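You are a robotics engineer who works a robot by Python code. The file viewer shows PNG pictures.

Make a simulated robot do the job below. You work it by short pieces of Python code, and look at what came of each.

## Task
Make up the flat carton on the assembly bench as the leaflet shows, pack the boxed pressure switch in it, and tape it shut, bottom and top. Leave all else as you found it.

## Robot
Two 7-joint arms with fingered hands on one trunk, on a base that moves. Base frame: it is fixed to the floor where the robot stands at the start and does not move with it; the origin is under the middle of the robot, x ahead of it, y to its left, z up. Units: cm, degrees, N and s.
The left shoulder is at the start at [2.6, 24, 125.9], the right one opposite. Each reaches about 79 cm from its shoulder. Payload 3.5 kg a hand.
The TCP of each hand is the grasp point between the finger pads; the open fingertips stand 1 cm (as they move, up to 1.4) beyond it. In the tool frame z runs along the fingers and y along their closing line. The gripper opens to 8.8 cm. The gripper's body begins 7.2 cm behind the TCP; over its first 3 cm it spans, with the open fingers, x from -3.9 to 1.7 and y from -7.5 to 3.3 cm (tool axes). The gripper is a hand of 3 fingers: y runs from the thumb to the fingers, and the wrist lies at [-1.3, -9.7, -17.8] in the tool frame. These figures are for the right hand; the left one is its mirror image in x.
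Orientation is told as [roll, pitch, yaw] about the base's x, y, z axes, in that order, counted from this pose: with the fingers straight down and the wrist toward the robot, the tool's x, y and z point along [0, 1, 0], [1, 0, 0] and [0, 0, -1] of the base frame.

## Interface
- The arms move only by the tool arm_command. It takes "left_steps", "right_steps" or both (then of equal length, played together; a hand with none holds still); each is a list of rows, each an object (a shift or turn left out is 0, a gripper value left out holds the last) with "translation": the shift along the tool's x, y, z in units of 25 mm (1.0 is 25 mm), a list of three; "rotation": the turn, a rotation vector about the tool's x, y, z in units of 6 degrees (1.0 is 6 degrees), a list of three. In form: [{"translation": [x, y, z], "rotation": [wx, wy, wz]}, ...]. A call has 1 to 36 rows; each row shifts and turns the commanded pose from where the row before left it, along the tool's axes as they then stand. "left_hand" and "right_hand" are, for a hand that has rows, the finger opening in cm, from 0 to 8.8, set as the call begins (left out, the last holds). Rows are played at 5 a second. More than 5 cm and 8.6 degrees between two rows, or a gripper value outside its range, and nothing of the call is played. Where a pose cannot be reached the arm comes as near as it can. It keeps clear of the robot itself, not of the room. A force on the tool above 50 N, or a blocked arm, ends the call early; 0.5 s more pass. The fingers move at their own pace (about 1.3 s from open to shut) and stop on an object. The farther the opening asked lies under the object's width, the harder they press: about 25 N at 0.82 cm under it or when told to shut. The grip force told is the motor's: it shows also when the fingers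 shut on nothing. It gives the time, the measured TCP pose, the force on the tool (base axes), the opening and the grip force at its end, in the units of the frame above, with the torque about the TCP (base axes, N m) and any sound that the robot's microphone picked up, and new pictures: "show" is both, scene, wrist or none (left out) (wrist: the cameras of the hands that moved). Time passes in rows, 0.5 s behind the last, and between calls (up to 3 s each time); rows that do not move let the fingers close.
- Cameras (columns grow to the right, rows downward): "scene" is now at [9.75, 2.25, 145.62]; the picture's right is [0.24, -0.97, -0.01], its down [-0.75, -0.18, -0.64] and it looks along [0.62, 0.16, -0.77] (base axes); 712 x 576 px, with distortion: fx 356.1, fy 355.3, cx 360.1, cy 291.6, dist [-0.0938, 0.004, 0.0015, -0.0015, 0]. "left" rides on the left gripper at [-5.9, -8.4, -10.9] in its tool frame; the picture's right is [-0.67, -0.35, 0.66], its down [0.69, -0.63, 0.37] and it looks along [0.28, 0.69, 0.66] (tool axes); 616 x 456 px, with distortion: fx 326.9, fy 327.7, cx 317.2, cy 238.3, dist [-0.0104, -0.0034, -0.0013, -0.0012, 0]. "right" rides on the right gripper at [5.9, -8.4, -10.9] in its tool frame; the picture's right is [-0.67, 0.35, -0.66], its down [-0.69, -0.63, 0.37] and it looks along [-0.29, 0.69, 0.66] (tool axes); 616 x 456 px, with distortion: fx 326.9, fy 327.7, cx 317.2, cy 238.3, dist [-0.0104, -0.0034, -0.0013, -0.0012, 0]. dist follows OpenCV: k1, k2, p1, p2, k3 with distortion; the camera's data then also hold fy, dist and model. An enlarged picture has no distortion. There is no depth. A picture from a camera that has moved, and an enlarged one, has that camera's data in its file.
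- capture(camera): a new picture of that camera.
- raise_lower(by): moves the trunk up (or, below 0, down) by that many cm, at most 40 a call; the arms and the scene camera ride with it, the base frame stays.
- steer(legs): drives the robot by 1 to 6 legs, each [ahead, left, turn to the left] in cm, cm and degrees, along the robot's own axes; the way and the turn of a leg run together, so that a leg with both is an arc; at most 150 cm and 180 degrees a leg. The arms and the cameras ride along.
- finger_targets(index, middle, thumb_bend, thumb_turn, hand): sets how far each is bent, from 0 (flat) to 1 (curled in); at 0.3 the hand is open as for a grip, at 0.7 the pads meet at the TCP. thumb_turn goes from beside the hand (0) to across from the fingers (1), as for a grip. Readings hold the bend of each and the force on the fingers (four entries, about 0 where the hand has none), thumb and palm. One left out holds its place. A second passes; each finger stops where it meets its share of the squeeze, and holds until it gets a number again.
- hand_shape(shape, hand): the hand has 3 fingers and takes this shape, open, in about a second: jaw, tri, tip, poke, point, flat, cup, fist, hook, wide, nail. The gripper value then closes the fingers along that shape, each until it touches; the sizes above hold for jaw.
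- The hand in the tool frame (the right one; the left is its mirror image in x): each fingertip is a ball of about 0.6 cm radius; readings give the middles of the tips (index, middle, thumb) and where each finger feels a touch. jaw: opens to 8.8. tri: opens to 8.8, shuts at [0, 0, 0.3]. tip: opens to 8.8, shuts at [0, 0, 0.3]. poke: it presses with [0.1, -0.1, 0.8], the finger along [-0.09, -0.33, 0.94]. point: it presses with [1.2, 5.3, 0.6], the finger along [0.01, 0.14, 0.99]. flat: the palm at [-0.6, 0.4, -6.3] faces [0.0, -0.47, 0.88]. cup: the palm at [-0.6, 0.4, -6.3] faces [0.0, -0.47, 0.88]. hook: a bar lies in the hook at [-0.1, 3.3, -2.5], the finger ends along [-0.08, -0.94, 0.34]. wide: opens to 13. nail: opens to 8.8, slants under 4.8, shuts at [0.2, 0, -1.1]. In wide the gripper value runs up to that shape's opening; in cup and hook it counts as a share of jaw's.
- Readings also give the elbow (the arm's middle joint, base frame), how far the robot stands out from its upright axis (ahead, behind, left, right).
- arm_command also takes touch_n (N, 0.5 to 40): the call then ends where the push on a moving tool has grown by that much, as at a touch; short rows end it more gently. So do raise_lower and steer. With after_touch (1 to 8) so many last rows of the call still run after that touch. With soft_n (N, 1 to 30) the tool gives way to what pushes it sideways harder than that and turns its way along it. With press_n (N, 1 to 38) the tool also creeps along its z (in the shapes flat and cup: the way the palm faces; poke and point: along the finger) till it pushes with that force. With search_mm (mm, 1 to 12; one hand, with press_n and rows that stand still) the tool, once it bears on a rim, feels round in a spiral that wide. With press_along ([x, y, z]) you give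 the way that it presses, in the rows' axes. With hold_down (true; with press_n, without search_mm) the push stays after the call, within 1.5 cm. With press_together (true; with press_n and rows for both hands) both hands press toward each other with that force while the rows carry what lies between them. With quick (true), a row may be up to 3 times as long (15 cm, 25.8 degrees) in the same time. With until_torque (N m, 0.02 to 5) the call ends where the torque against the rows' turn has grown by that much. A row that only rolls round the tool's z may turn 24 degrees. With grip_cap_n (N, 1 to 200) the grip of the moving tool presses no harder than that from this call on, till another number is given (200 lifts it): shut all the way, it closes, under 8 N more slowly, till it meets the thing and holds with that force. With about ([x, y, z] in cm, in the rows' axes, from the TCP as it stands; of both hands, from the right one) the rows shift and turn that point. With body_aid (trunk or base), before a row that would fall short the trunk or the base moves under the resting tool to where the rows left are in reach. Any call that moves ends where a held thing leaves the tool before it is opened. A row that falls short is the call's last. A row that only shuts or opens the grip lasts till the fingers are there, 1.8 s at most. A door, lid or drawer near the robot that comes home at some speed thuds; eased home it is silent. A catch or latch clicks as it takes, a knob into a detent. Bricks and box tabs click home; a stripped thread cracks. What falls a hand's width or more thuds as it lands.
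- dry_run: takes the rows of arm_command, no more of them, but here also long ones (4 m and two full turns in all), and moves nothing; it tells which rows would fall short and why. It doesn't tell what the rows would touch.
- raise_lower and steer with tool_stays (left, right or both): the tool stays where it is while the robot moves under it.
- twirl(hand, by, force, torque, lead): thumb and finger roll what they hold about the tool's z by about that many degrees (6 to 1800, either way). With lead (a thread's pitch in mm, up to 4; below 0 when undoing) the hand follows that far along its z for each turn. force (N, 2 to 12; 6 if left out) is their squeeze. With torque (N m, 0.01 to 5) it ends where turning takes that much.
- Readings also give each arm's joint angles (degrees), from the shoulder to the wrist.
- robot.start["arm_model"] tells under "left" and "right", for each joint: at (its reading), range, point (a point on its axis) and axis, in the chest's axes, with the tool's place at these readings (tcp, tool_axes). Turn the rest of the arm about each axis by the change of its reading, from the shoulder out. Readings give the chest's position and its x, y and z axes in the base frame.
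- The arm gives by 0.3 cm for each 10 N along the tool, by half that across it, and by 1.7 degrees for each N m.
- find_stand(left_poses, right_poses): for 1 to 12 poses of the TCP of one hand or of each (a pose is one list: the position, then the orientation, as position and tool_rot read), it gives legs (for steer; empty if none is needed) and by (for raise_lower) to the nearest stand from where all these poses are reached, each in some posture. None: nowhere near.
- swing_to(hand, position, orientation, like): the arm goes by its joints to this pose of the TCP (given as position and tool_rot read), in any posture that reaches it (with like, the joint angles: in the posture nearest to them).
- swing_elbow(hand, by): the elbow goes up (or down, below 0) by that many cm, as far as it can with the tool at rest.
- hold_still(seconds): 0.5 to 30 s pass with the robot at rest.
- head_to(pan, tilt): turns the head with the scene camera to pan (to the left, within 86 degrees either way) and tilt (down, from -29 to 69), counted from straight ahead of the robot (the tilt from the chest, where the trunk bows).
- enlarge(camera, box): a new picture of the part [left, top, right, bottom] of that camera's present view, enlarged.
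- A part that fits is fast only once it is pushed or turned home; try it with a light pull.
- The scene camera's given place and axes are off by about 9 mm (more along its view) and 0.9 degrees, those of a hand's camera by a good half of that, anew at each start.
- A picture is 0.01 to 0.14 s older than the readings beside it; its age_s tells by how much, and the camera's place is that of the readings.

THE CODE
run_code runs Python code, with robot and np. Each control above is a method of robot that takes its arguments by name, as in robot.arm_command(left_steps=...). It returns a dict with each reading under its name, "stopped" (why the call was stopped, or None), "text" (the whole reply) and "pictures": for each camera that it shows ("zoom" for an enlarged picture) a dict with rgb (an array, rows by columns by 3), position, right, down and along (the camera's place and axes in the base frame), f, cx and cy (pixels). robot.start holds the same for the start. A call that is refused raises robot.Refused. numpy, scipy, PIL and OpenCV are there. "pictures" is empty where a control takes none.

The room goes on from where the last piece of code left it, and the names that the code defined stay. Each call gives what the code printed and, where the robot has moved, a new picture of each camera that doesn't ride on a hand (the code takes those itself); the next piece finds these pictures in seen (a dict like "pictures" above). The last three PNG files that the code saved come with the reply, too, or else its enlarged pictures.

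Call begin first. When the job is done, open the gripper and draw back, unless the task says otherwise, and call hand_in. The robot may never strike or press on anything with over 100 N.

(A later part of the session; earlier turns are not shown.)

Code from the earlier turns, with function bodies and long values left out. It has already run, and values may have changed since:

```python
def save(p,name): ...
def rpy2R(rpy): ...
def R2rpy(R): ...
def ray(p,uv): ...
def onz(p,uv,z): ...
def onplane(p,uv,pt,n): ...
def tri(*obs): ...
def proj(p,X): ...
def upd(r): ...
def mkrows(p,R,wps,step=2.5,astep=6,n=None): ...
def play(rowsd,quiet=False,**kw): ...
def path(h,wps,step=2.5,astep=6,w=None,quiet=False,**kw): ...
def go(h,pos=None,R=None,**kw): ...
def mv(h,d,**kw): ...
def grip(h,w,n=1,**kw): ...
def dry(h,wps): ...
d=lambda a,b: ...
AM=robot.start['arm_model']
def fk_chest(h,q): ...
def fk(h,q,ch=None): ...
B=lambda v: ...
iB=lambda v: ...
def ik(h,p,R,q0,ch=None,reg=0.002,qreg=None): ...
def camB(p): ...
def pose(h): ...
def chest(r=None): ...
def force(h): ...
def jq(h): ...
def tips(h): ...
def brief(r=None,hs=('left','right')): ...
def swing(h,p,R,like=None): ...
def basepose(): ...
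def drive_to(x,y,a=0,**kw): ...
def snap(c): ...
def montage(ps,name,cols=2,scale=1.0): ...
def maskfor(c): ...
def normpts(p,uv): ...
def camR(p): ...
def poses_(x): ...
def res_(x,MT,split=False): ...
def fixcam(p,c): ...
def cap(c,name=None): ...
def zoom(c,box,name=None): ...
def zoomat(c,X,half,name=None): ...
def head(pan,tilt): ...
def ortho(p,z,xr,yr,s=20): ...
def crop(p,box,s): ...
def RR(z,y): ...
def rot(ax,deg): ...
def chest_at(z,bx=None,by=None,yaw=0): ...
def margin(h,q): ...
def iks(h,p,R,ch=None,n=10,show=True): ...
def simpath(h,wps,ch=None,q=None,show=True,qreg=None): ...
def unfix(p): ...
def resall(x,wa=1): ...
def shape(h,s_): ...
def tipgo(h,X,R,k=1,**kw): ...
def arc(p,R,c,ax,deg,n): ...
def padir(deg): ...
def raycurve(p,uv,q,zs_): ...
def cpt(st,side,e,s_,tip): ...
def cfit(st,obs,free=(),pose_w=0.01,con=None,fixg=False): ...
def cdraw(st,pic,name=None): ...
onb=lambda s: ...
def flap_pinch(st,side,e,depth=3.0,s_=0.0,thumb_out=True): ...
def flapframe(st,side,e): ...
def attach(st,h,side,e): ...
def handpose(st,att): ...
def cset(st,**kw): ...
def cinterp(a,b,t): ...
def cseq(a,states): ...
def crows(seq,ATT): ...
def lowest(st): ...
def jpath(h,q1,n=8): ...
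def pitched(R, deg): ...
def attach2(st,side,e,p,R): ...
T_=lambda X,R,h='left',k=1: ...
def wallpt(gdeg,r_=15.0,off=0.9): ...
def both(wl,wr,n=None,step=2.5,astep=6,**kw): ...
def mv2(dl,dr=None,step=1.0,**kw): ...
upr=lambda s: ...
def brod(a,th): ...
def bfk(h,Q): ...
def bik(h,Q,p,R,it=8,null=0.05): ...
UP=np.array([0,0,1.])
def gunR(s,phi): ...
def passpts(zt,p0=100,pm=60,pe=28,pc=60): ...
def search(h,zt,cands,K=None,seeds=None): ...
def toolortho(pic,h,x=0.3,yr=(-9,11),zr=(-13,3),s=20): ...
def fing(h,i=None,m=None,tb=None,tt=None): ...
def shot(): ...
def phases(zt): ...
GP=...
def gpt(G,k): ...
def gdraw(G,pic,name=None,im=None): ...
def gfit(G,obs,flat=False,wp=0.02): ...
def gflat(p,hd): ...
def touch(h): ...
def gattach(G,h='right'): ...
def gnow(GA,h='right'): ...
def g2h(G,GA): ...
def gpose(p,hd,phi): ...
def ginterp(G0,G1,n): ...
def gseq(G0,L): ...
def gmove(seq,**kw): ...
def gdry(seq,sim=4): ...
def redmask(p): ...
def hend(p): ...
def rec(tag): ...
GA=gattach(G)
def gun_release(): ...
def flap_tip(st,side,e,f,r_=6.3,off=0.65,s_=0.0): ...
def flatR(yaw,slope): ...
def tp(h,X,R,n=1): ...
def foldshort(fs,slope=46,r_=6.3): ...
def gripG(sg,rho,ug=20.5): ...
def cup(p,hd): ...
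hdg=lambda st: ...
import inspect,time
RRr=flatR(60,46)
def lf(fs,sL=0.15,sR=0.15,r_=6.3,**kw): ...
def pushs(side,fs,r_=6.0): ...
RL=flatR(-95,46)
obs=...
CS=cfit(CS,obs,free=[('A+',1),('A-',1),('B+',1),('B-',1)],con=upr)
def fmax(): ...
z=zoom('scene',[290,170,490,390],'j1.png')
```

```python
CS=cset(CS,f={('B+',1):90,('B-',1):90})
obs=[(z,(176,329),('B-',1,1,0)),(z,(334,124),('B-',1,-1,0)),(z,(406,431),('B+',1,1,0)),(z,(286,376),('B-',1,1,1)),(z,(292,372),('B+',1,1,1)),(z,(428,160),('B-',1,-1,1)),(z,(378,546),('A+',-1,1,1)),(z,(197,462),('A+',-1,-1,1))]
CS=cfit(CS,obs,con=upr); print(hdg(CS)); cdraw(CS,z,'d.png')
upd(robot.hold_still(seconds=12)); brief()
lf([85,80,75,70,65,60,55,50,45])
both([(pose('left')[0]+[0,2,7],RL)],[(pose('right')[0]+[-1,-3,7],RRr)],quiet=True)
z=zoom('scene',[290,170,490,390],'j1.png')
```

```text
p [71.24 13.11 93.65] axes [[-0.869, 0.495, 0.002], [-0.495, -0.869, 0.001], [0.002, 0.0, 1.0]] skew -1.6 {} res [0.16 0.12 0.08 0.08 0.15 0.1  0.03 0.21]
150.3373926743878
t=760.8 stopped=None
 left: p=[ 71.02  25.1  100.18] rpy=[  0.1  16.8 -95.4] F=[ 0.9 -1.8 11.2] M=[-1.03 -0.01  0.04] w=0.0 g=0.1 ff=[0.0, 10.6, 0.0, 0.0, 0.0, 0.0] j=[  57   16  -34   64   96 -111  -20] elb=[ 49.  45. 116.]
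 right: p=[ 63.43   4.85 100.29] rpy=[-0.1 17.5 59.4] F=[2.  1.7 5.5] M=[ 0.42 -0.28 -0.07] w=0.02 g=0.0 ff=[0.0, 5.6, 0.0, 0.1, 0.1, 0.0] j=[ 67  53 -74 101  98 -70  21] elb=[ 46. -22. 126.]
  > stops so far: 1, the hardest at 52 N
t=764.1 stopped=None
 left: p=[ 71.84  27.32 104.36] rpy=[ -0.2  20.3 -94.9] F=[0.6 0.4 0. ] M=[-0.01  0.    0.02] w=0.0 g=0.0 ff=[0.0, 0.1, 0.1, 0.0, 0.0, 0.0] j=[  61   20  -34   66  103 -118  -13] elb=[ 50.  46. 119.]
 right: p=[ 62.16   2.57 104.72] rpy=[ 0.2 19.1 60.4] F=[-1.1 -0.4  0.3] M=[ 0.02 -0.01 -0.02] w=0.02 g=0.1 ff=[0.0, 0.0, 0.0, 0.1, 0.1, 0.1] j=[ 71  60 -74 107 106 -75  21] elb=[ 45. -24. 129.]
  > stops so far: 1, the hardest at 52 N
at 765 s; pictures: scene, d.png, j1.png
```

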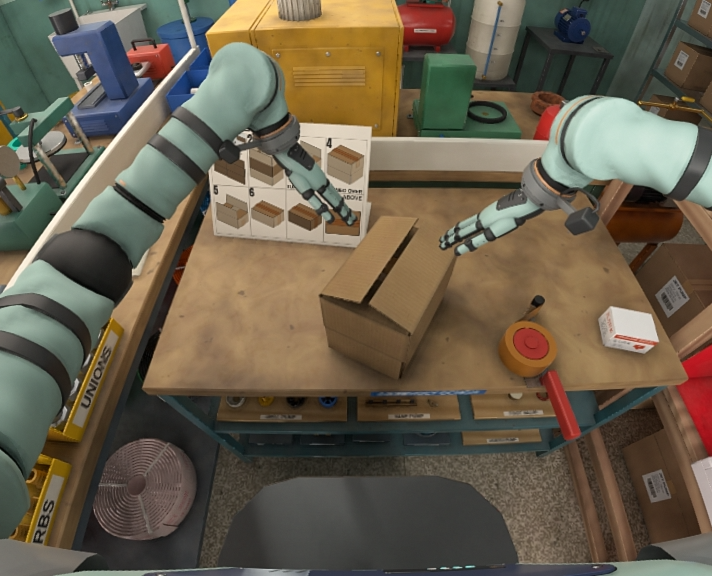

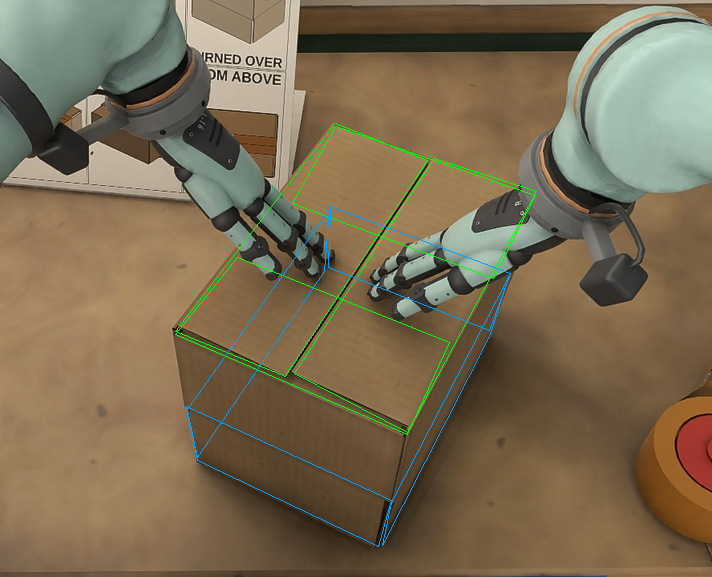

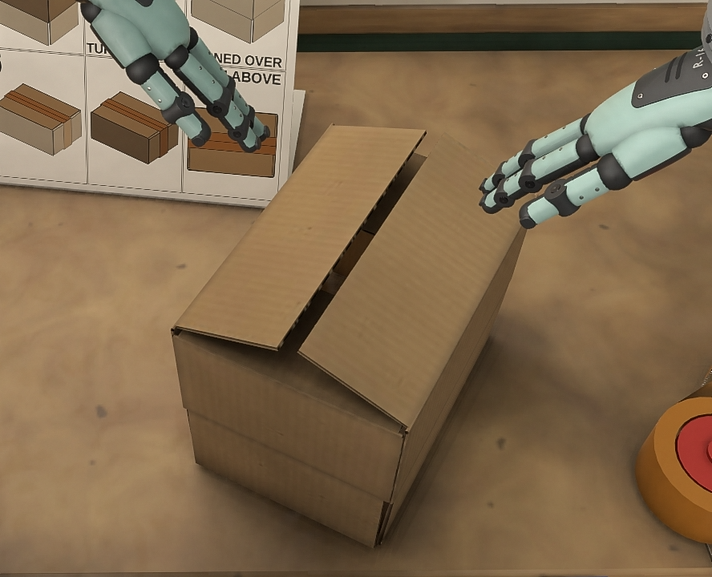

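```python
obs=[(z,(174,329),('B-',1,1,0)),(z,(332,125),('B-',1,-1,0)),(z,(405,431),('B+',1,1,0)),(z,(278,349),('B-',1,1,1)),(z,(299,351),('B+',1,1,1)),(z,(425,130),('B-',1,-1,1)),(z,(377,546),('A+',-1,1,1)),(z,(196,463),('A+',-1,-1,1))]
CS=cfit(CS,obs,free=[('B+',1),('B-',1)],con=upr); print(hdg(CS))
```

```text
p [71.35 13.19 93.55] axes [[-0.87, 0.492, 0.002], [-0.492, -0.87, 0.001], [0.002, 0.0, 1.0]] skew -1.7 {('B+', 1): np.float64(69.8), ('B-', 1): np.float64(69.9)} res [0.22 0.17 0.09 0.08 0.1  0.11 0.03 0.23]
150.4996617934052
at 765 s; pictures: none, as the robot has not moved
```

```python
import itertools
K1,K2=phases(98.7); KK=K1+K2[1:]
cands=[(1,0,hd_,dx,dy,cz) for hd_ in (135,143,150.5) for dx in (50,56,62,66) for dy in (-8,0,8,16,24) for cz in (108,114,120,126,132)]
t0=time.time(); sc,Qs=search('right',98.7,cands,K=KK); print(time.time()-t0)
for hd_ in (135,143,150.5):
    idx=[i for i in np.argsort(-sc) if cands[i][2]==hd_][:7]
    print(hd_,[(cands[i][3:],round(sc[i])) for i in idx])
    print(Qs[idx[0]].round(0))
print(AM['right']['range'])
```

```text
1.4522457122802734
135 [((66, 8, 108), 21), ((66, 16, 108), 20), ((62, 16, 114), 20), ((50, 8, 126), 20), ((62, 8, 108), 19), ((62, 8, 114), 19), ((56, 8, 120), 19)]
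[[ 80.  27.  -5.  57.  39. -43. 106.]
 [ 86.  28.  -6.  54.  41. -47. 107.]
 [ 83.  27.  -7.  64.  36. -50. 111.]
 [ 76.  22. -10.  85.  22. -58. 117.]
 [ 71.  16. -14.  98.  11. -63. 117.]
 [ 67.   9. -27. 108.  -6. -67. 116.]
 [ 64.   3. -46. 110. -28. -67. 114.]
 [ 55.   3. -53. 106. -45. -61. 122.]
 [ 55.  -1. -44. 109. -32. -65. 121.]
 [ 58.  -2. -33. 110. -17. -73. 125.]]
143 [((66, 8, 108), 23), ((62, 8, 114), 23), ((56, 8, 120), 20), ((66, 0, 108), 18), ((62, 8, 108), 17), ((62, 0, 108), 16), ((62, 0, 114), 16)]
[[ 85.  22.   4.  44.  53. -41.  80.]
 [ 92.  25.   0.  40.  55. -43.  84.]
 [ 87.  26.  -5.  55.  49. -45.  94.]
 [ 76.  24.  -9.  83.  33. -52. 107.]
 [ 70.  19. -13.  99.  21. -57. 111.]
 [ 64.  12. -24. 114.   4. -61. 110.]
 [ 58.   8. -43. 121. -21. -60. 106.]
 [ 47.   8. -50. 117. -41. -50. 113.]
 [ 49.   4. -42. 120. -24. -59. 112.]
 [ 54.   2. -31. 119.  -6. -69. 118.]]
150.5 [((62, 0, 108), 20), ((56, 0, 114), 19), ((56, 0, 120), 17), ((50, 0, 120), 17), ((62, 0, 114), 16), ((56, 0, 108), 16), ((50, 0, 126), 15)]
[[ 85.  21. -13.  53.  54. -39.  95.]
 [ 91.  22. -13.  49.  56. -43.  97.]
 [ 87.  23. -15.  61.  49. -45. 104.]
 [ 78.  20. -17.  86.  32. -53. 115.]
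 [ 72.  14. -20. 102.  20. -60. 116.]
 [ 66.   8. -32. 116.   3. -65. 115.]
 [ 61.   3. -52. 121. -21. -65. 111.]
 [ 51.   4. -60. 118. -41. -56. 117.]
 [ 51.  -1. -51. 120. -25. -63. 116.]
 [ 55.  -3. -40. 120.  -7. -72. 121.]]
[[-66.0, 170.0], [-23.0, 147.0], [-147.0, 147.0], [2.0, 144.0], [-164.0, 164.0], [-164.0, 164.0], [-172.0, 172.0]]
at 765 s; pictures: none, as the robot has not moved
```

```python
zg=zoom('scene',[480,285,620,445],'gun.png')
G=gflat([71.5,-22,83],177) if True else None
print(G)
gdraw(G,zg,'d.png')
```

```text
(array([ 71.5, -22. ,  83. ]), array([[ 0.05, -1.  ,  0.  ],
       [ 1.  ,  0.05,  0.  ],
       [ 0.  ,  0.  ,  1.  ]]))
at 765 s; pictures: gun.png, d.png
```

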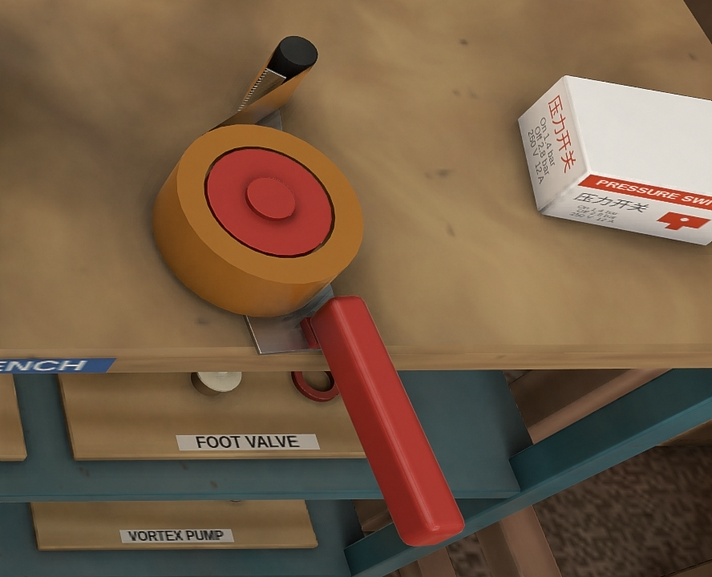

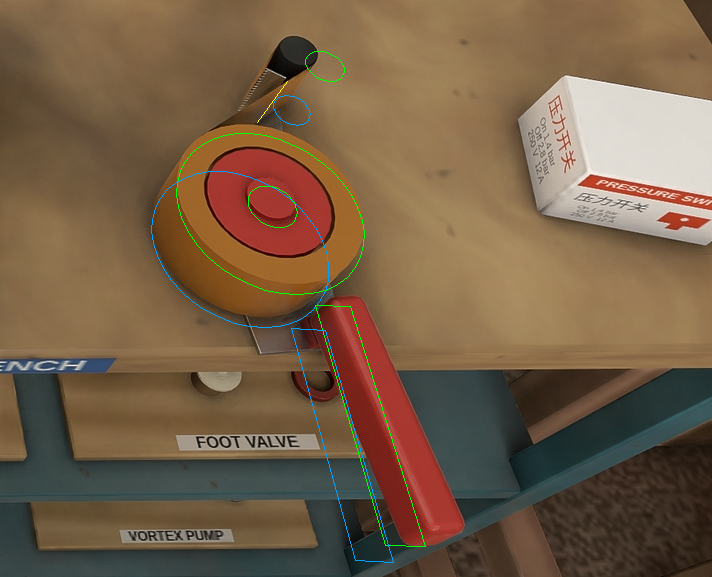

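```python
G=gfit(G,[(zg,(298,51),'roller'),(zg,(272,197),'hub'),(zg,(259,353),'plate'),(zg,(436,537),'hend')],flat=True,wp=0.002)
gdraw(G,zg,'d.png')
print('u heading',np.degrees(np.arctan2(G[1][1,1],G[1][0,1])))
def gripnom(G,u=20.7):
    v_,u_,w_=G[1].T; R=RR(-w_,v_); Hc=G[0]+3.65*v_+u*u_
    p=Hc-R@np.array([0,0.7,-4.6]); return p,R
pg,Rg=gripnom(G); print(pg,R2rpy(Rg))
for st in ((15.3,13.2,114),(15.3,5,114),(15.3,13.2,122)):
    print(st); iks('right',pg,Rg,chest_at(st[2],st[0],st[1]))
```

```text
gun [ 72.63 -20.82  83.  ] [[-0.056, 0.998, 0.0], [-0.998, -0.056, -0.0], [-0.0, -0.0, 1.0]] res [0.2  0.22 0.28 0.4 ] d [ 1.13  1.18  0.    0.   -0.    6.23]
u heading -176.76665384239726
[ 51.8  -19.04  78.4 ] [-0.   -0.   93.23]
(15.3, 13.2, 114)
   right [ 45.  86. -68. 105. -70.  55.  77.] m 39 elb [ 32. -39. 112.]
   right [ 14.  68. -20. 104. 125. -84. -53.] m 39 elb [ 27. -38. 101.]
(15.3, 5, 114)
   right [ 15.  12.  14. 111. 160. 164.  28.] m 0 elb [ 27. -26.  85.]
   right [ 52.  79. -73. 113. -81.  47.  99.] m 31 elb [ 36. -46. 110.]
   right [ 24.  66. -34. 112. 115. -74. -42.] m 32 elb [ 31. -45. 101.]
   right [106.  -8. 147. 112.  70. 112. -38.] m 0 elb [ 50.  -6. 113.]
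(15.3, 13.2, 122)
   right [ 53.  73. -91.  89. -55.  46.  63.] m 55 elb [ 35. -36. 117.]
   right [  80.   64. -136.   88. -164.  -38. -130.] m 0 elb [ 42. -32. 122.]
   right [ 14.  53. -23.  87. 117. -87. -61.] m 47 elb [ 26. -34. 103.]
   right [ 76.  -5. 128.  88.  74. 125. -39.] m 18 elb [ 47.  -4. 110.]
at 765 s; pictures: d.png
```

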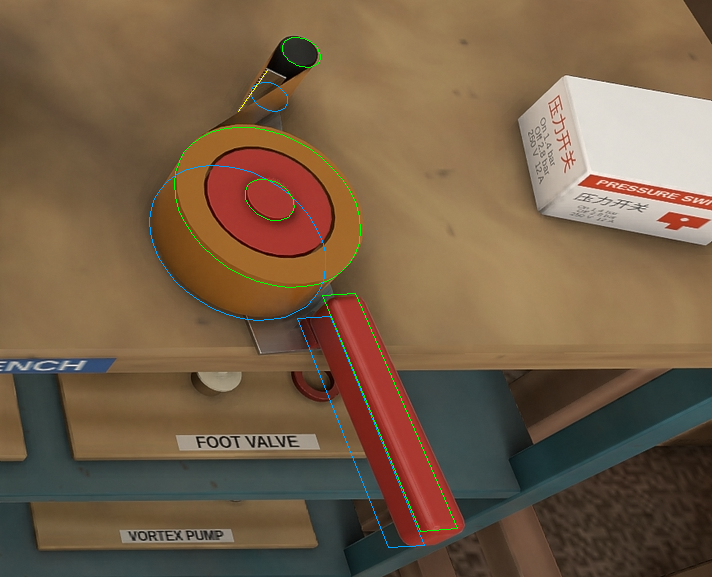

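```python
pg,Rg=gripnom(G,21.2); print(pg)
RLp=flatR(-70,25)
both([([66,44,120],RLp)],[(pg+[3.7,6.2,32],Rg)],step=3,astep=7)
shape('right','jaw'); grip('right',6.5,2,grip_cap_n=200)
drive_to(15.3,13.2,0); upd(robot.raise_lower(by=114-chest()[0][2])); brief(); print(chest())
head(0,50)
```

```text
[ 51.3  -19.07  78.4 ]
t=767.7 stopped=None
 left: p=[ 65.96  44.2  119.94] rpy=[  0.1  -3.3 -70. ] F=[-0.  -0.1  0.6] M=[-0.02  0.    0.  ] w=0.0 g=0.1 ff=[0.0, 0.1, 0.0, 0.0, 0.0, 0.1] j=[  46   54   -9   97  130 -114    7] elb=[ 42.  64. 121.]
 right: p=[ 54.95 -12.92 110.34] rpy=[-0.2  0.  93.1] F=[-0.3 -0.5  0.1] M=[-0.02 -0.03  0.01] w=0.02 g=0.1 ff=[0.0, 0.0, 0.1, 0.0, 0.0, 0.1] j=[ 48  92 -54 108 152 -78 -54] elb=[ 30. -33. 133.]
  > stops so far: 1, the hardest at 52 N
t=769.9 stopped=None
 right: p=[ 54.98 -12.92 110.33] rpy=[-0.2  0.  93.1] F=[ 0.8 -0.2 -0.8] M=[ 0.01 -0.    0.02] w=6.12 g=0.1 ff=[0.0, 0.1, 0.0, 0.0, 0.0, 0.0] j=[ 48  92 -54 108 152 -78 -54] elb=[ 30. -33. 133.]
  > stops so far: 1, the hardest at 52 N
base (array([15.45, 13.21]), -0.6999999999999993) None
t=774.1 stopped=None
 left: p=[ 62.06  37.75 103.98] rpy=[  0.   -3.2 -70.1] F=[ 0.2 -0.5  0. ] M=[-0.01 -0.01  0.  ] w=0.0 g=0.1 ff=[0.1, 0.0, 0.0, 0.0, 0.1, 0.0] j=[ 52  77 -22 108 136 -89  -3] elb=[ 37.  63. 112.]
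 right: p=[ 51.06 -19.2   94.52] rpy=[-0.1 -0.1 92.9] F=[-0.2 -0.1  0. ] M=[-0.01 -0.02 -0.03] w=6.2 g=0.0 ff=[0.1, 0.1, 0.0, 0.0, 0.1, 0.0] j=[ 27  99 -25 116 152 -77 -53] elb=[ 27. -41. 118.]
  > stops so far: 1, the hardest at 52 N
(array([ 17.12,  13.01, 113.68]), array([[ 0.99,  0.01,  0.15],
       [-0.01,  1.  , -0.  ],
       [-0.15,  0.  ,  0.99]]))
at 775 s; pictures: scene
```

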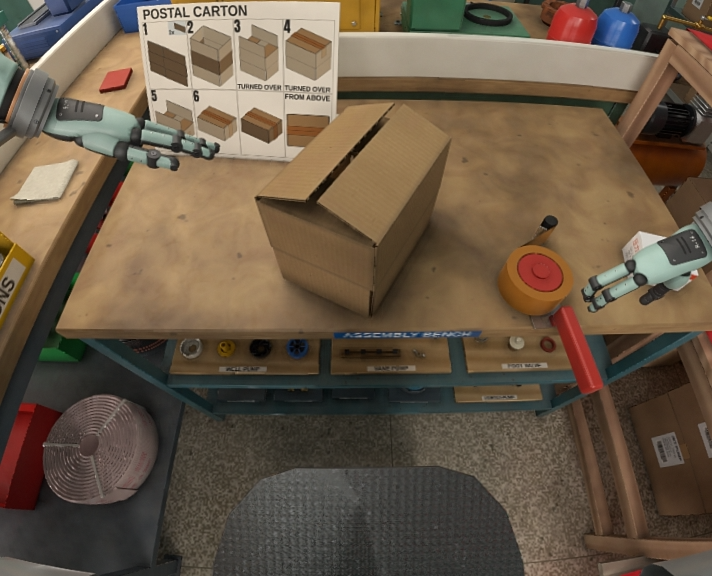

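```python
go('right',pg+[0,0,11],Rg)
pr=cap('right','r.png'); gdraw(G,pr,'d.png')
zg=zoom('scene',[470,200,640,410],'gun.png'); gdraw(G,zg,'d2.png')
```

```text
t=776.8 stopped=None
 right: p=[ 51.21 -19.28  89.23] rpy=[ 0.   0.  93.1] F=[ 0.4  0.7 -0.2] M=[-0.03 -0.03  0.01] w=6.2 g=0.1 ff=[0.0, 0.1, 0.0, 0.0, 0.0, 0.1] j=[ 24  93 -28 115 144 -74 -55] elb=[ 27. -41. 114.]
  > stops so far: 1, the hardest at 52 N
at 777 s; pictures: scene, d.png, gun.png, d2.png
```

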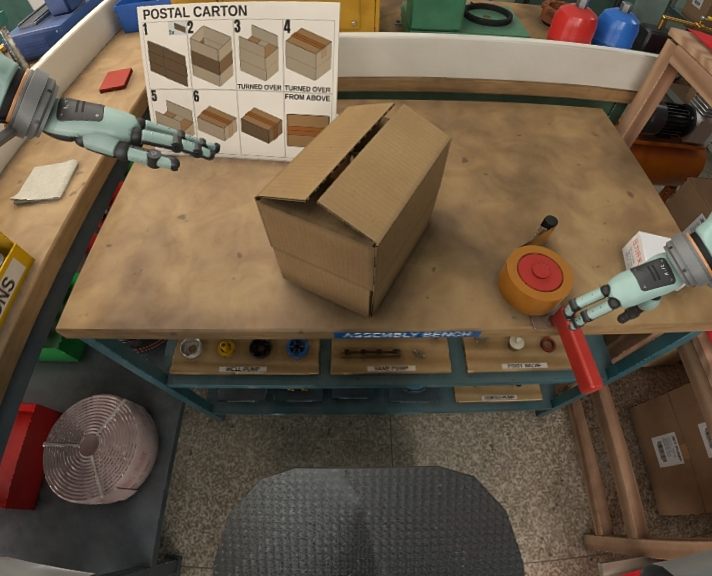

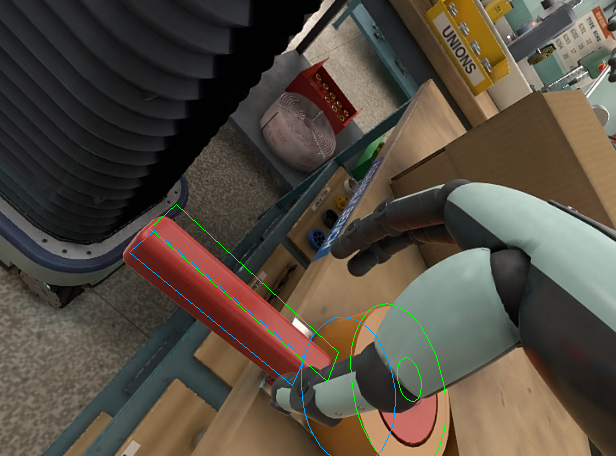

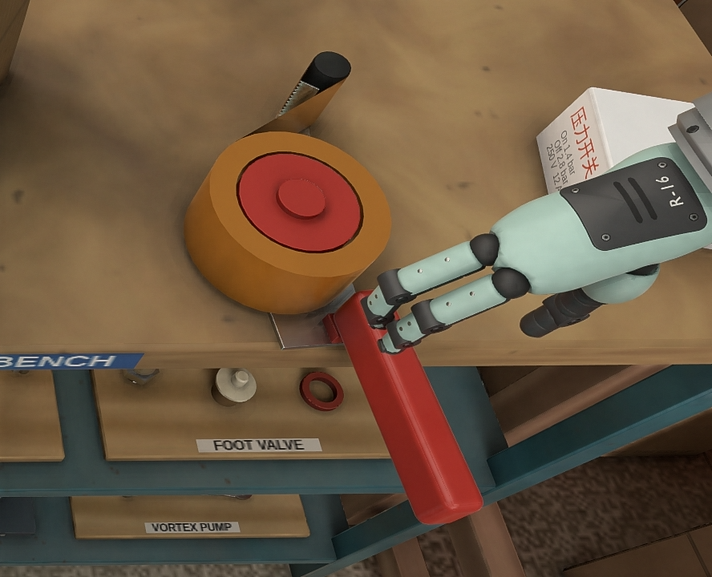

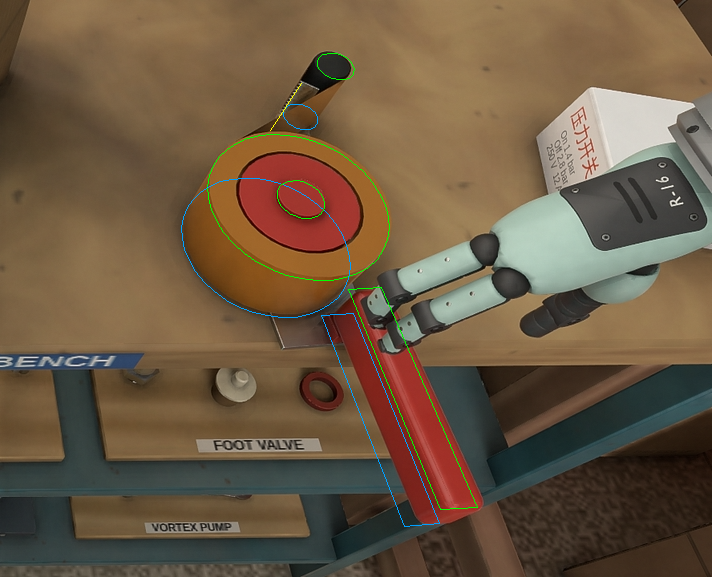

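```python
go('right',pg+[0,-0.2,2.0],Rg,step=1.5,touch_n=4)
go('right',pg+[0,-0.2,-0.8],Rg,step=0.3,touch_n=2.5)
upd(robot.hold_still(seconds=1)); brief(hs=('right',)); print(touch('right'))
pr=cap('right','r.png'); zg=zoom('scene',[470,200,640,410],'gun.png')
```

```text
t=780.7 stopped=None
 right: p=[ 51.53 -19.32  80.53] rpy=[ 0.  -0.1 93.1] F=[0.2 0.4 0. ] M=[-0.01 -0.02  0.04] w=6.2 g=0.1 ff=[0.0, 0.1, 0.0, 0.0, 0.1, 0.1] j=[ 22  81 -34 108 132 -71 -59] elb=[ 28. -40. 108.]
  > stops so far: 1, the hardest at 52 N
t=783.2 stopped=stopped in row 10 (right hand): the force on the tool changed by as much as was asked; the commanded pose now lies on the row's line, as far along as the tool got
 right: p=[ 51.35 -19.07  78.34] rpy=[ 0.  -0.1 93.1] F=[0.7 0.9 0.2] M=[ 0.01 -0.03  0.01] w=6.2 g=0.0 ff=[0.0, 0.0, 0.1, 0.0, 0.0, 1.1] j=[ 21  78 -35 106 130 -70 -61] elb=[ 28. -40. 106.]
  > stops so far: 1, the hardest at 52 N
  > stopped in row 10 (right hand): the force on the tool changed by as much as was asked; the commanded pose now lies on the row's line, as far along as the tool got
t=784.2 stopped=None
 right: p=[ 51.35 -19.08  78.34] rpy=[ 0.   0.  93.1] F=[ 0.2 -0.6  1.3] M=[-0.03  0.01  0.01] w=6.2 g=0.0 ff=[0.1, 0.1, 0.1, 0.1, 0.0, 1.1] j=[ 21  78 -35 106 130 -70 -61] elb=[ 28. -40. 106.]
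  > stops so far: 1, the hardest at 52 N
[] [0.41, 0.4, 0.43, 0.99] [[0.46, 3.81, 0.3], [-0.91, 3.87, 0.28], [-0.07, -3.86, 0.14]]
None
at 784 s; pictures: scene, r.png, gun.png
```

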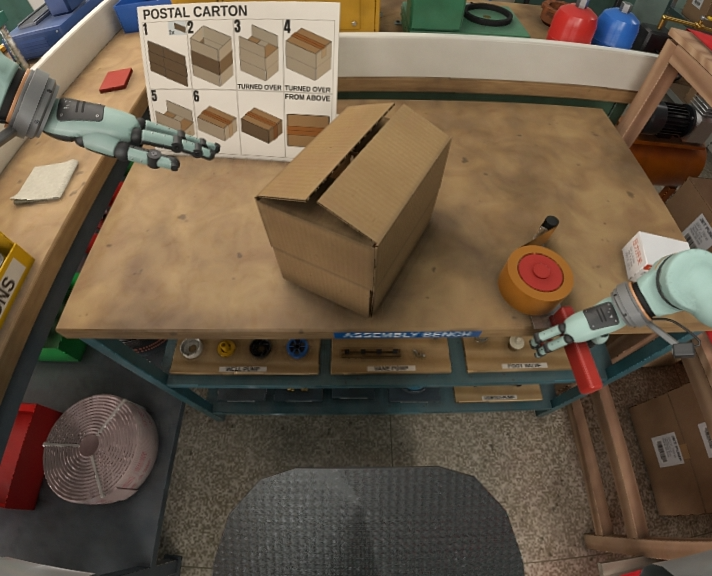

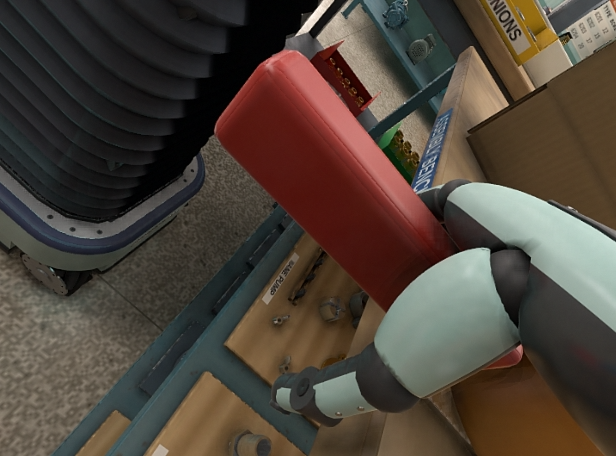

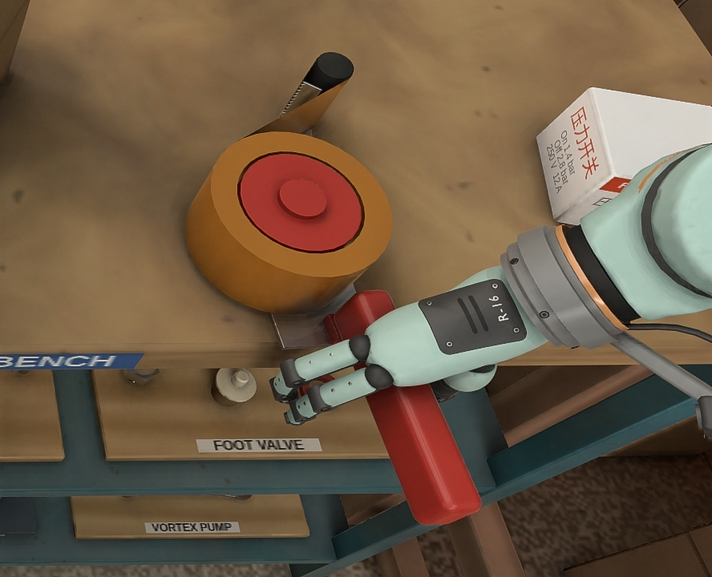

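```python
fing('right',1,1); fing('right',None,None,0.4,0.68); fing('right',None,None,1,None); fing('right',1,1)
brief(hs=('right',)); pr0=cap('right','r0.png'); print(hend(pr0))
mv('right',[0,0,4],step=0.5); upd(robot.hold_still(seconds=1)); brief(hs=('right',))
pr=cap('right','r.png'); print(hend(pr))
```

```text
{'index': 1, 'middle': 1} -> [0.79, 0.79, 0.43, 1.0] [[0.31, -0.74, -0.84], [-0.84, -0.49, -1.34], [-0.07, -3.86, 0.14]] [2.6, 0.1, 0.1, 0.0, 0.1, 1.5]
{'thumb_bend': 0.4, 'thumb_turn': 0.68} -> [0.88, 0.91, 0.37, 0.93] [[0.07, -2.07, -2.67], [-0.68, -1.79, -3.33], [1.43, -3.91, 0.17]] [0.0, 14.2, 0.0, 0.1, 3.4, 9.7]
{'thumb_bend': 1} -> [0.89, 0.92, 0.41, 0.88] [[0.03, -2.04, -2.67], [-0.71, -1.75, -3.43], [2.08, -2.69, 0.24]] [0.0, 15.8, 0.0, 0.0, 7.3, 14.1]
{'index': 1, 'middle': 1} -> [0.9, 0.9, 0.41, 0.66] [[0.46, -1.34, -3.26], [-0.79, -1.38, -3.24], [4.64, -2.53, -0.7]] [7.3, 5.9, 0.1, 0.1, 6.0, 18.0]
t=788.6 stopped=None
 right: p=[ 51.37 -19.13  78.32] rpy=[ 0.   0.1 93.4] F=[0.8 0.6 0.4] M=[ 0.05 -0.07  0.13] w=3.65 g=18.9 ff=[7.3, 5.9, 0.1, 0.1, 6.0, 18.0] j=[ 22  78 -35 106 130 -70 -61] elb=[ 28. -40. 106.]
  > stops so far: 1, the hardest at 52 N
[260.29  84.25]
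t=790.8 stopped=None
 right: p=[ 51.25 -19.08  82.33] rpy=[ 0.3 -0.1 93.2] F=[-0.4  0.4 -4.7] M=[-0.1   0.39 -0.02] w=3.16 g=19.5 ff=[8.0, 7.0, 0.0, 0.0, 8.2, 15.6] j=[ 22  83 -32 110 134 -72 -57] elb=[ 28. -40. 109.]
  > stops so far: 1, the hardest at 52 N
t=791.8 stopped=None
 right: p=[ 51.26 -19.12  82.35] rpy=[ 0.1  0.1 93.2] F=[-0.5  0.4 -4.8] M=[-0.13  0.37  0.01] w=3.16 g=20.0 ff=[8.0, 7.0, 0.0, 0.1, 8.2, 15.6] j=[ 22  84 -32 111 134 -71 -58] elb=[ 28. -40. 109.]
  > stops so far: 1, the hardest at 52 N
[268.08  73.54]
at 792 s; pictures: scene, r0.png, r.png
```

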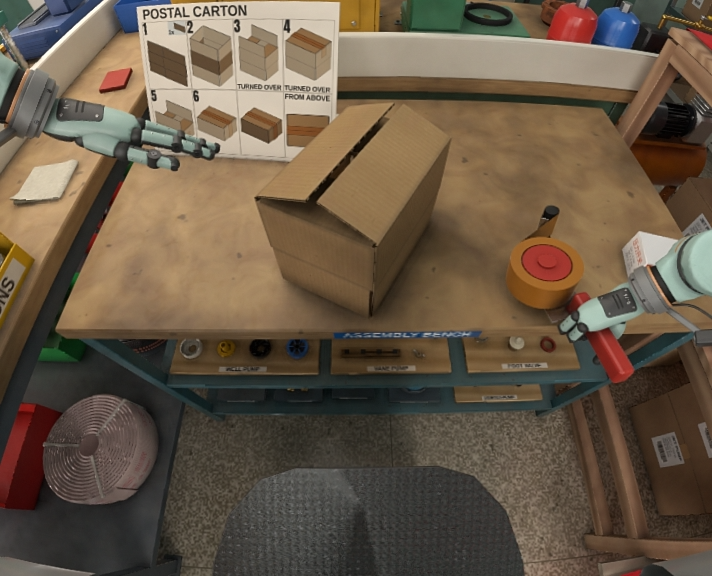

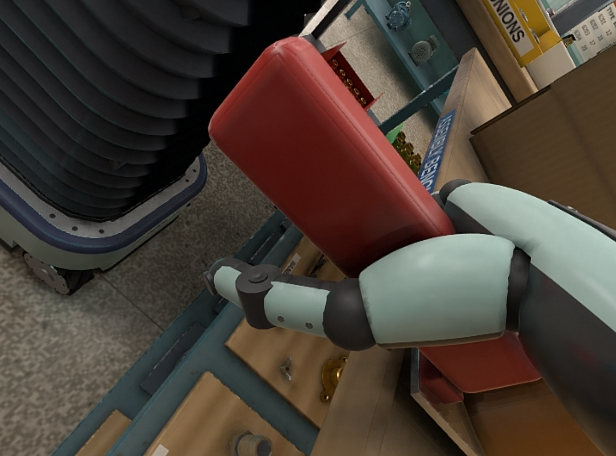

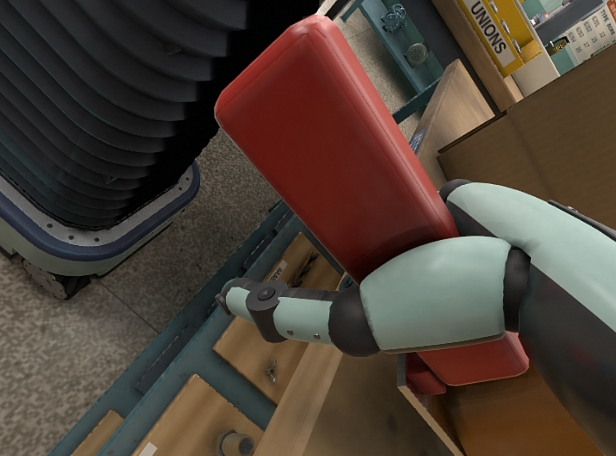

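```python
fing('right',1,1,1,None); pr=cap('right','r.png'); print(hend(pr))
mv('right',[0,0,6],step=1.0); pr=cap('right','r.png'); print(hend(pr))
Gn=gnow(GA)
zg=zoomat('scene',gpt(Gn,'hub')+[-3,0,0],100,'gun.png'); gdraw(Gn,zg,'d.png')
```

```text
{'index': 1, 'middle': 1, 'thumb_bend': 1} -> [0.91, 0.9, 0.45, 0.77] [[0.29, -1.37, -3.46], [-0.76, -1.19, -3.18], [3.45, -2.79, -0.41]] [9.3, 13.8, 0.0, 0.0, 5.8, 21.6]
[275.23  67.25]
t=794.7 stopped=None
 right: p=[ 51.19 -19.13  88.41] rpy=[ 0.1  0.2 93.2] F=[ 0.1  0.7 -4.6] M=[-0.17  0.36  0.03] w=3.1 g=26.1 ff=[9.0, 14.0, 0.0, 0.0, 6.7, 22.3] j=[ 24  91 -28 115 142 -74 -54] elb=[ 28. -41. 113.]
  > stops so far: 1, the hardest at 52 N
[275.97  66.93]
at 795 s; pictures: scene, r.png, gun.png, d.png
```

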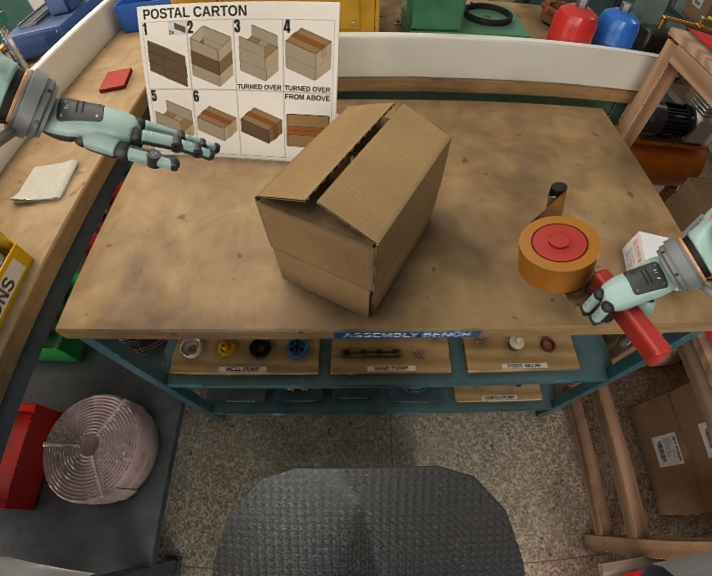

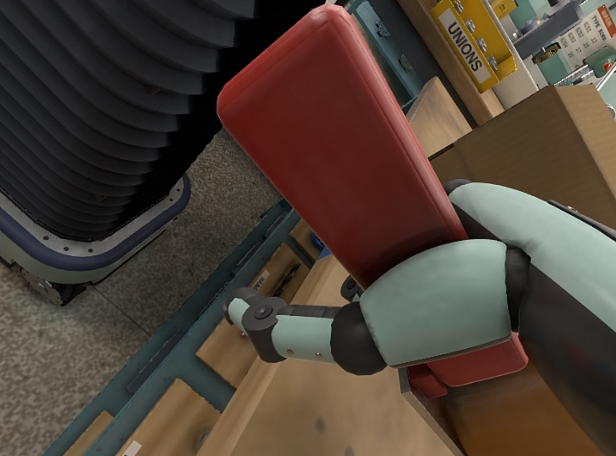

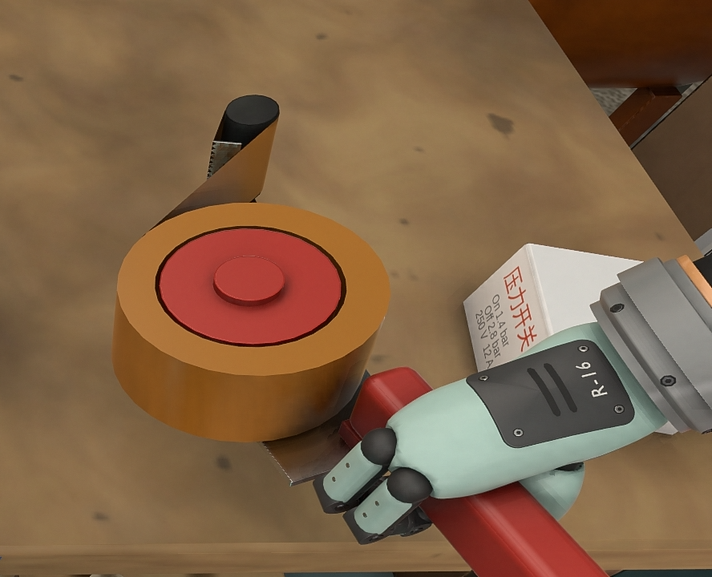

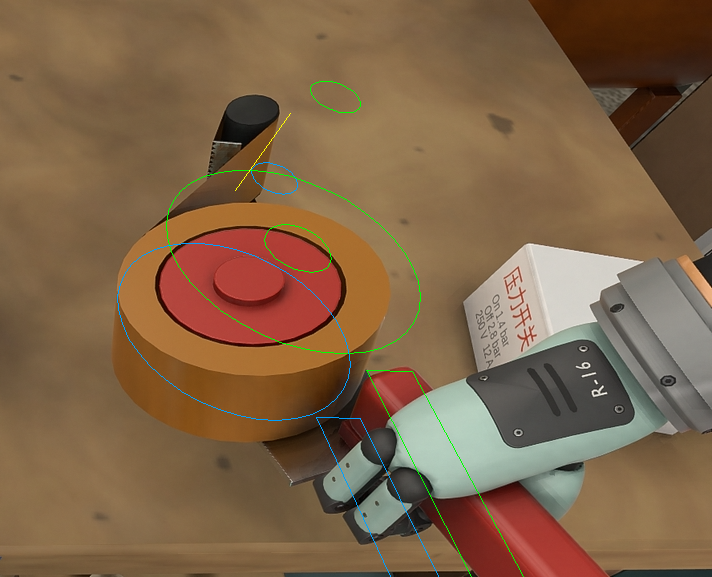

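```python
zg2=zoom('scene',[500,170,712,380],'gun.png')
Gn=gfit(Gn,[(zg,(252,110),'roller'),(zg,(249,279),'hub'),(zg,(291,485),'plate')],wp=0.01)
gdraw(Gn,zg2,'d.png'); gdraw(Gn,pr,'d2.png'); print(gattach(Gn))
```

```text
gun [ 72.79 -19.29  90.69] [[-0.211, 0.952, -0.224], [-0.97, -0.176, 0.168], [0.12, 0.252, 0.96]] res [0.01 0.02 0.02] d [  1.04   1.89  -1.85 -17.37   5.29  11.46]
(array([-21.55,  -1.37,  -2.32]), array([[ 0.16,  0.98, -0.13],
       [ 0.96, -0.12,  0.24],
       [ 0.22, -0.17, -0.96]]))
at 795 s; pictures: gun.png, d.png, d2.png
```

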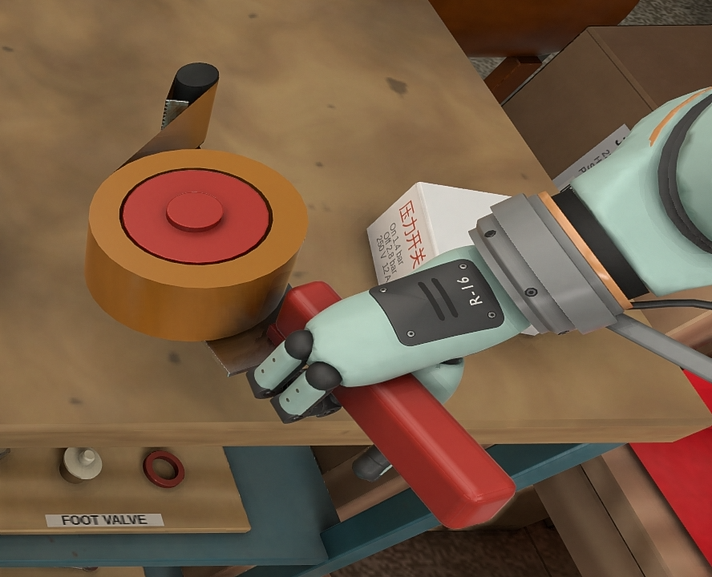

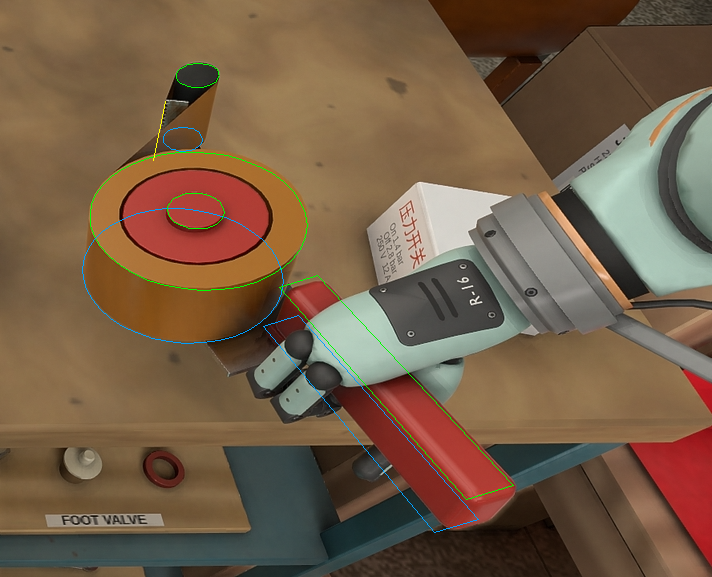

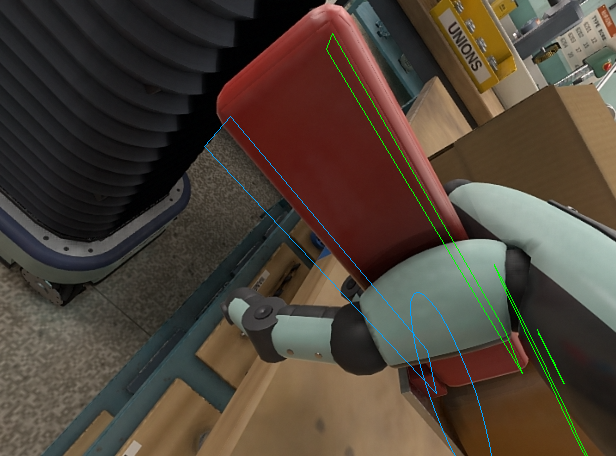

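```python
GA=gattach(Gn)
def cframe():
    hd=hdg(CS); s=padir(hd); b=padir(hd+90); return CS['p'][:2].copy(),s,b,hd
def GS(ss,zz,phi,lat=0.0):
    c,s,b,hd=cframe(); return (np.r_[c,0]+s*ss+b*lat+UP*zz,gunR(s,phi))
zt=98.7
G0=gnow(GA)
Gm=(np.array([76,-14,100.]),ginterp(G0,GS(-17,100,98),2)[0][1])
seq=gseq(G0,[((G0[0]+[0,0,6],G0[1]),2),(Gm,10),(GS(-18,99,98,4),10),(GS(-15,zt-5,98),3)])
q=simpath('right',[g2h(g,GA) for g in seq[1::2]+seq[-1:]])
KK=[(-13.55,zt-5,98),(-13.55,zt,98),(-12.2,zt+1.2,98),(-4,zt+1.2,95),(4,zt+1.2,90),(12.2,zt+1.2,80),(12.6,zt+1.2,55),(13.55,zt,35),(13.55,zt-6,33),(14,zt-6,48),(14,zt-6,65)]
print('tape'); simpath('right',[g2h(GS(*k),GA) for k in KK],q=q)
print([min(gpt(g,k)[2] for k in GP).round(0) for g in seq])
```

```text
[ 51.19 -19.13  94.41] [ 23.  94. -17. 116. 149. -82. -47.] err 0.0 m 15 elb [ 27. -41. 115.]
   [ 52.25 -13.44  97.54] [ 27.  87. -14. 119. 148. -78. -27.] err 0.0 m 16 elb [ 29. -41. 112.]
   [ 54.48  -8.36 101.21] [ 33.  79. -14. 120. 142. -73.  -7.] err 0.0 m 22 elb [ 32. -40. 109.]
   [ 57.77  -4.2  105.2 ] [ 41.  72. -15. 119. 133. -66.  12.] err 0.0 m 25 elb [ 35. -38. 107.]
   [ 61.93  -1.18 109.26] [ 48.  67. -17. 116. 121. -61.  31.] err 0.0 m 28 elb [ 38. -36. 107.]
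   [ 66.68   0.55 113.15] [ 55.  61. -18. 111. 109. -59.  51.] err 0.0 m 33 elb [ 41. -34. 106.]
   [ 72.89   2.86 115.76] [ 61.  52. -20. 104.  92. -59.  71.] err 0.0 m 40 elb [ 45. -30. 106.]
   [ 79.08   3.87 117.74] [ 66.  43. -19.  94.  77. -62.  87.] err 0.0 m 50 elb [ 48. -25. 105.]
   [ 84.91   3.74 118.93] [ 71.  34. -16.  84.  64. -64. 100.] err 0.0 m 57 elb [ 50. -21. 106.]
   [ 90.09   2.69 119.24] [ 76.  27. -12.  72.  51. -65. 111.] err 0.0 m 50 elb [ 52. -17. 107.]
   [ 94.37   1.03 118.61] [ 81.  21.  -8.  60.  38. -65. 123.] err 0.0 m 44 elb [ 53. -13. 108.]
   [ 93.94   4.34 115.08] [ 77.  17.  -9.  62.  32. -63. 126.] err 0.0 m 40 elb [ 52. -12. 106.]
   [ 93.73   5.99 113.31] [ 76.  14. -10.  62.  28. -61. 127.] err 0.0 m 37 elb [ 52. -11. 105.]
tape
   [ 92.46   6.7  113.31] [ 74.  13.  -8.  66.  27. -65. 129.] err 0.0 m 36 elb [ 51. -10. 104.]
   [ 92.46   6.7  118.31] [ 80.  13.  -6.  64.  30. -70. 128.] err 0.0 m 36 elb [ 52.  -9. 107.]
   [ 91.29   7.37 119.51] [ 80.  12.  -5.  68.  30. -74. 130.] err 0.0 m 35 elb [ 52.  -9. 107.]
   [ 83.25  11.92 119.9 ] [ 72.   4.  -7.  90.  25. -91. 138.] err 0.0 m 27 elb [ 50.  -6. 102.]
   [ 74.75  16.73 120.44] [  67.   -6.  -13.  105.   16. -102.  141.] err 0.0 m 17 elb [47. -2. 99.]
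   [ 64.44  22.56 121.03] [  61.  -17.  -28.  115.   -0. -108.  141.] err 0.0 m 6 elb [43.  3. 96.]
   [ 56.19  27.23 119.72] [  58.  -11.  -52.  118.  -21. -102.  140.] err 0.0 m 12 elb [42.  1. 94.]
   [ 49.86  30.81 114.75] [ 54.  -7. -70. 114. -43. -95. 141.] err 0.0 m 16 elb [41. -2. 92.]
   [ 49.38  31.08 108.26] [ 44.  -4. -76. 109. -56. -88. 148.] err 0.0 m 19 elb [38. -4. 89.]
   [ 52.92  29.08 111.45] [ 38. -11. -64. 114. -49. -83. 139.] err 0.0 m 12 elb [35. -1. 88.]
   [ 58.06  26.17 113.52] [ 35. -19. -50. 117. -35. -82. 131.] err 0.0 m 4 elb [33.  2. 89.]
[np.float64(91.0), np.float64(94.0), np.float64(94.0), np.float64(95.0), np.float64(95.0), np.float64(96.0), np.float64(96.0), np.float64(96.0), np.float64(97.0), np.float64(97.0), np.float64(98.0), np.float64(98.0), np.float64(98.0), np.float64(99.0), np.float64(99.0), np.float64(99.0), np.float64(99.0), np.float64(99.0), np.float64(99.0), np.float64(99.0), np.float64(99.0), np.float64(99.0), np.float64(97.0), np.float64(95.0), np.float64(94.0)]
at 795 s; pictures: none, as the robot has not moved
```

```python
seqA=gseq(G0,[((G0[0]+[0,0,6],G0[1]),3),(Gm,14),(GS(-18,101,98,10),14)])
gmove(seqA); upd(robot.hold_still(seconds=1)); brief(hs=('right',))
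pr=cap('right','r.png'); print(hend(pr))
head(-8,32)
Gn=gnow(GA)
zg=zoomat('scene',gpt(Gn,'hub')+[0,0,2],110,'gun.png'); gdraw(Gn,zg,'d.png')
```

```text
t=801.5 stopped=None
 right: p=[ 91.64  -4.18 120.82] rpy=[ 79.6  14.5 -43.5] F=[ 0.5 -0.6 -4.7] M=[ 0.16 -0.18 -0.03] w=2.51 g=18.3 ff=[7.6, 9.3, 0.1, 0.0, 0.8, 18.6] j=[ 91  54 -57  73  62 -48 149] elb=[ 49. -25. 118.]
  > stops so far: 1, the hardest at 52 N
t=802.5 stopped=None
 right: p=[ 91.54  -4.11 120.82] rpy=[ 78.6  14.6 -43.8] F=[-0.5 -0.3 -4.5] M=[ 0.21 -0.21  0.02] w=2.51 g=18.2 ff=[7.6, 9.4, 0.0, 0.0, 0.8, 18.5] j=[ 92  54 -57  73  63 -49 148] elb=[ 49. -25. 118.]
  > stops so far: 1, the hardest at 52 N
[271.31  75.88]
at 804 s; pictures: scene, r.png, gun.png, d.png
```

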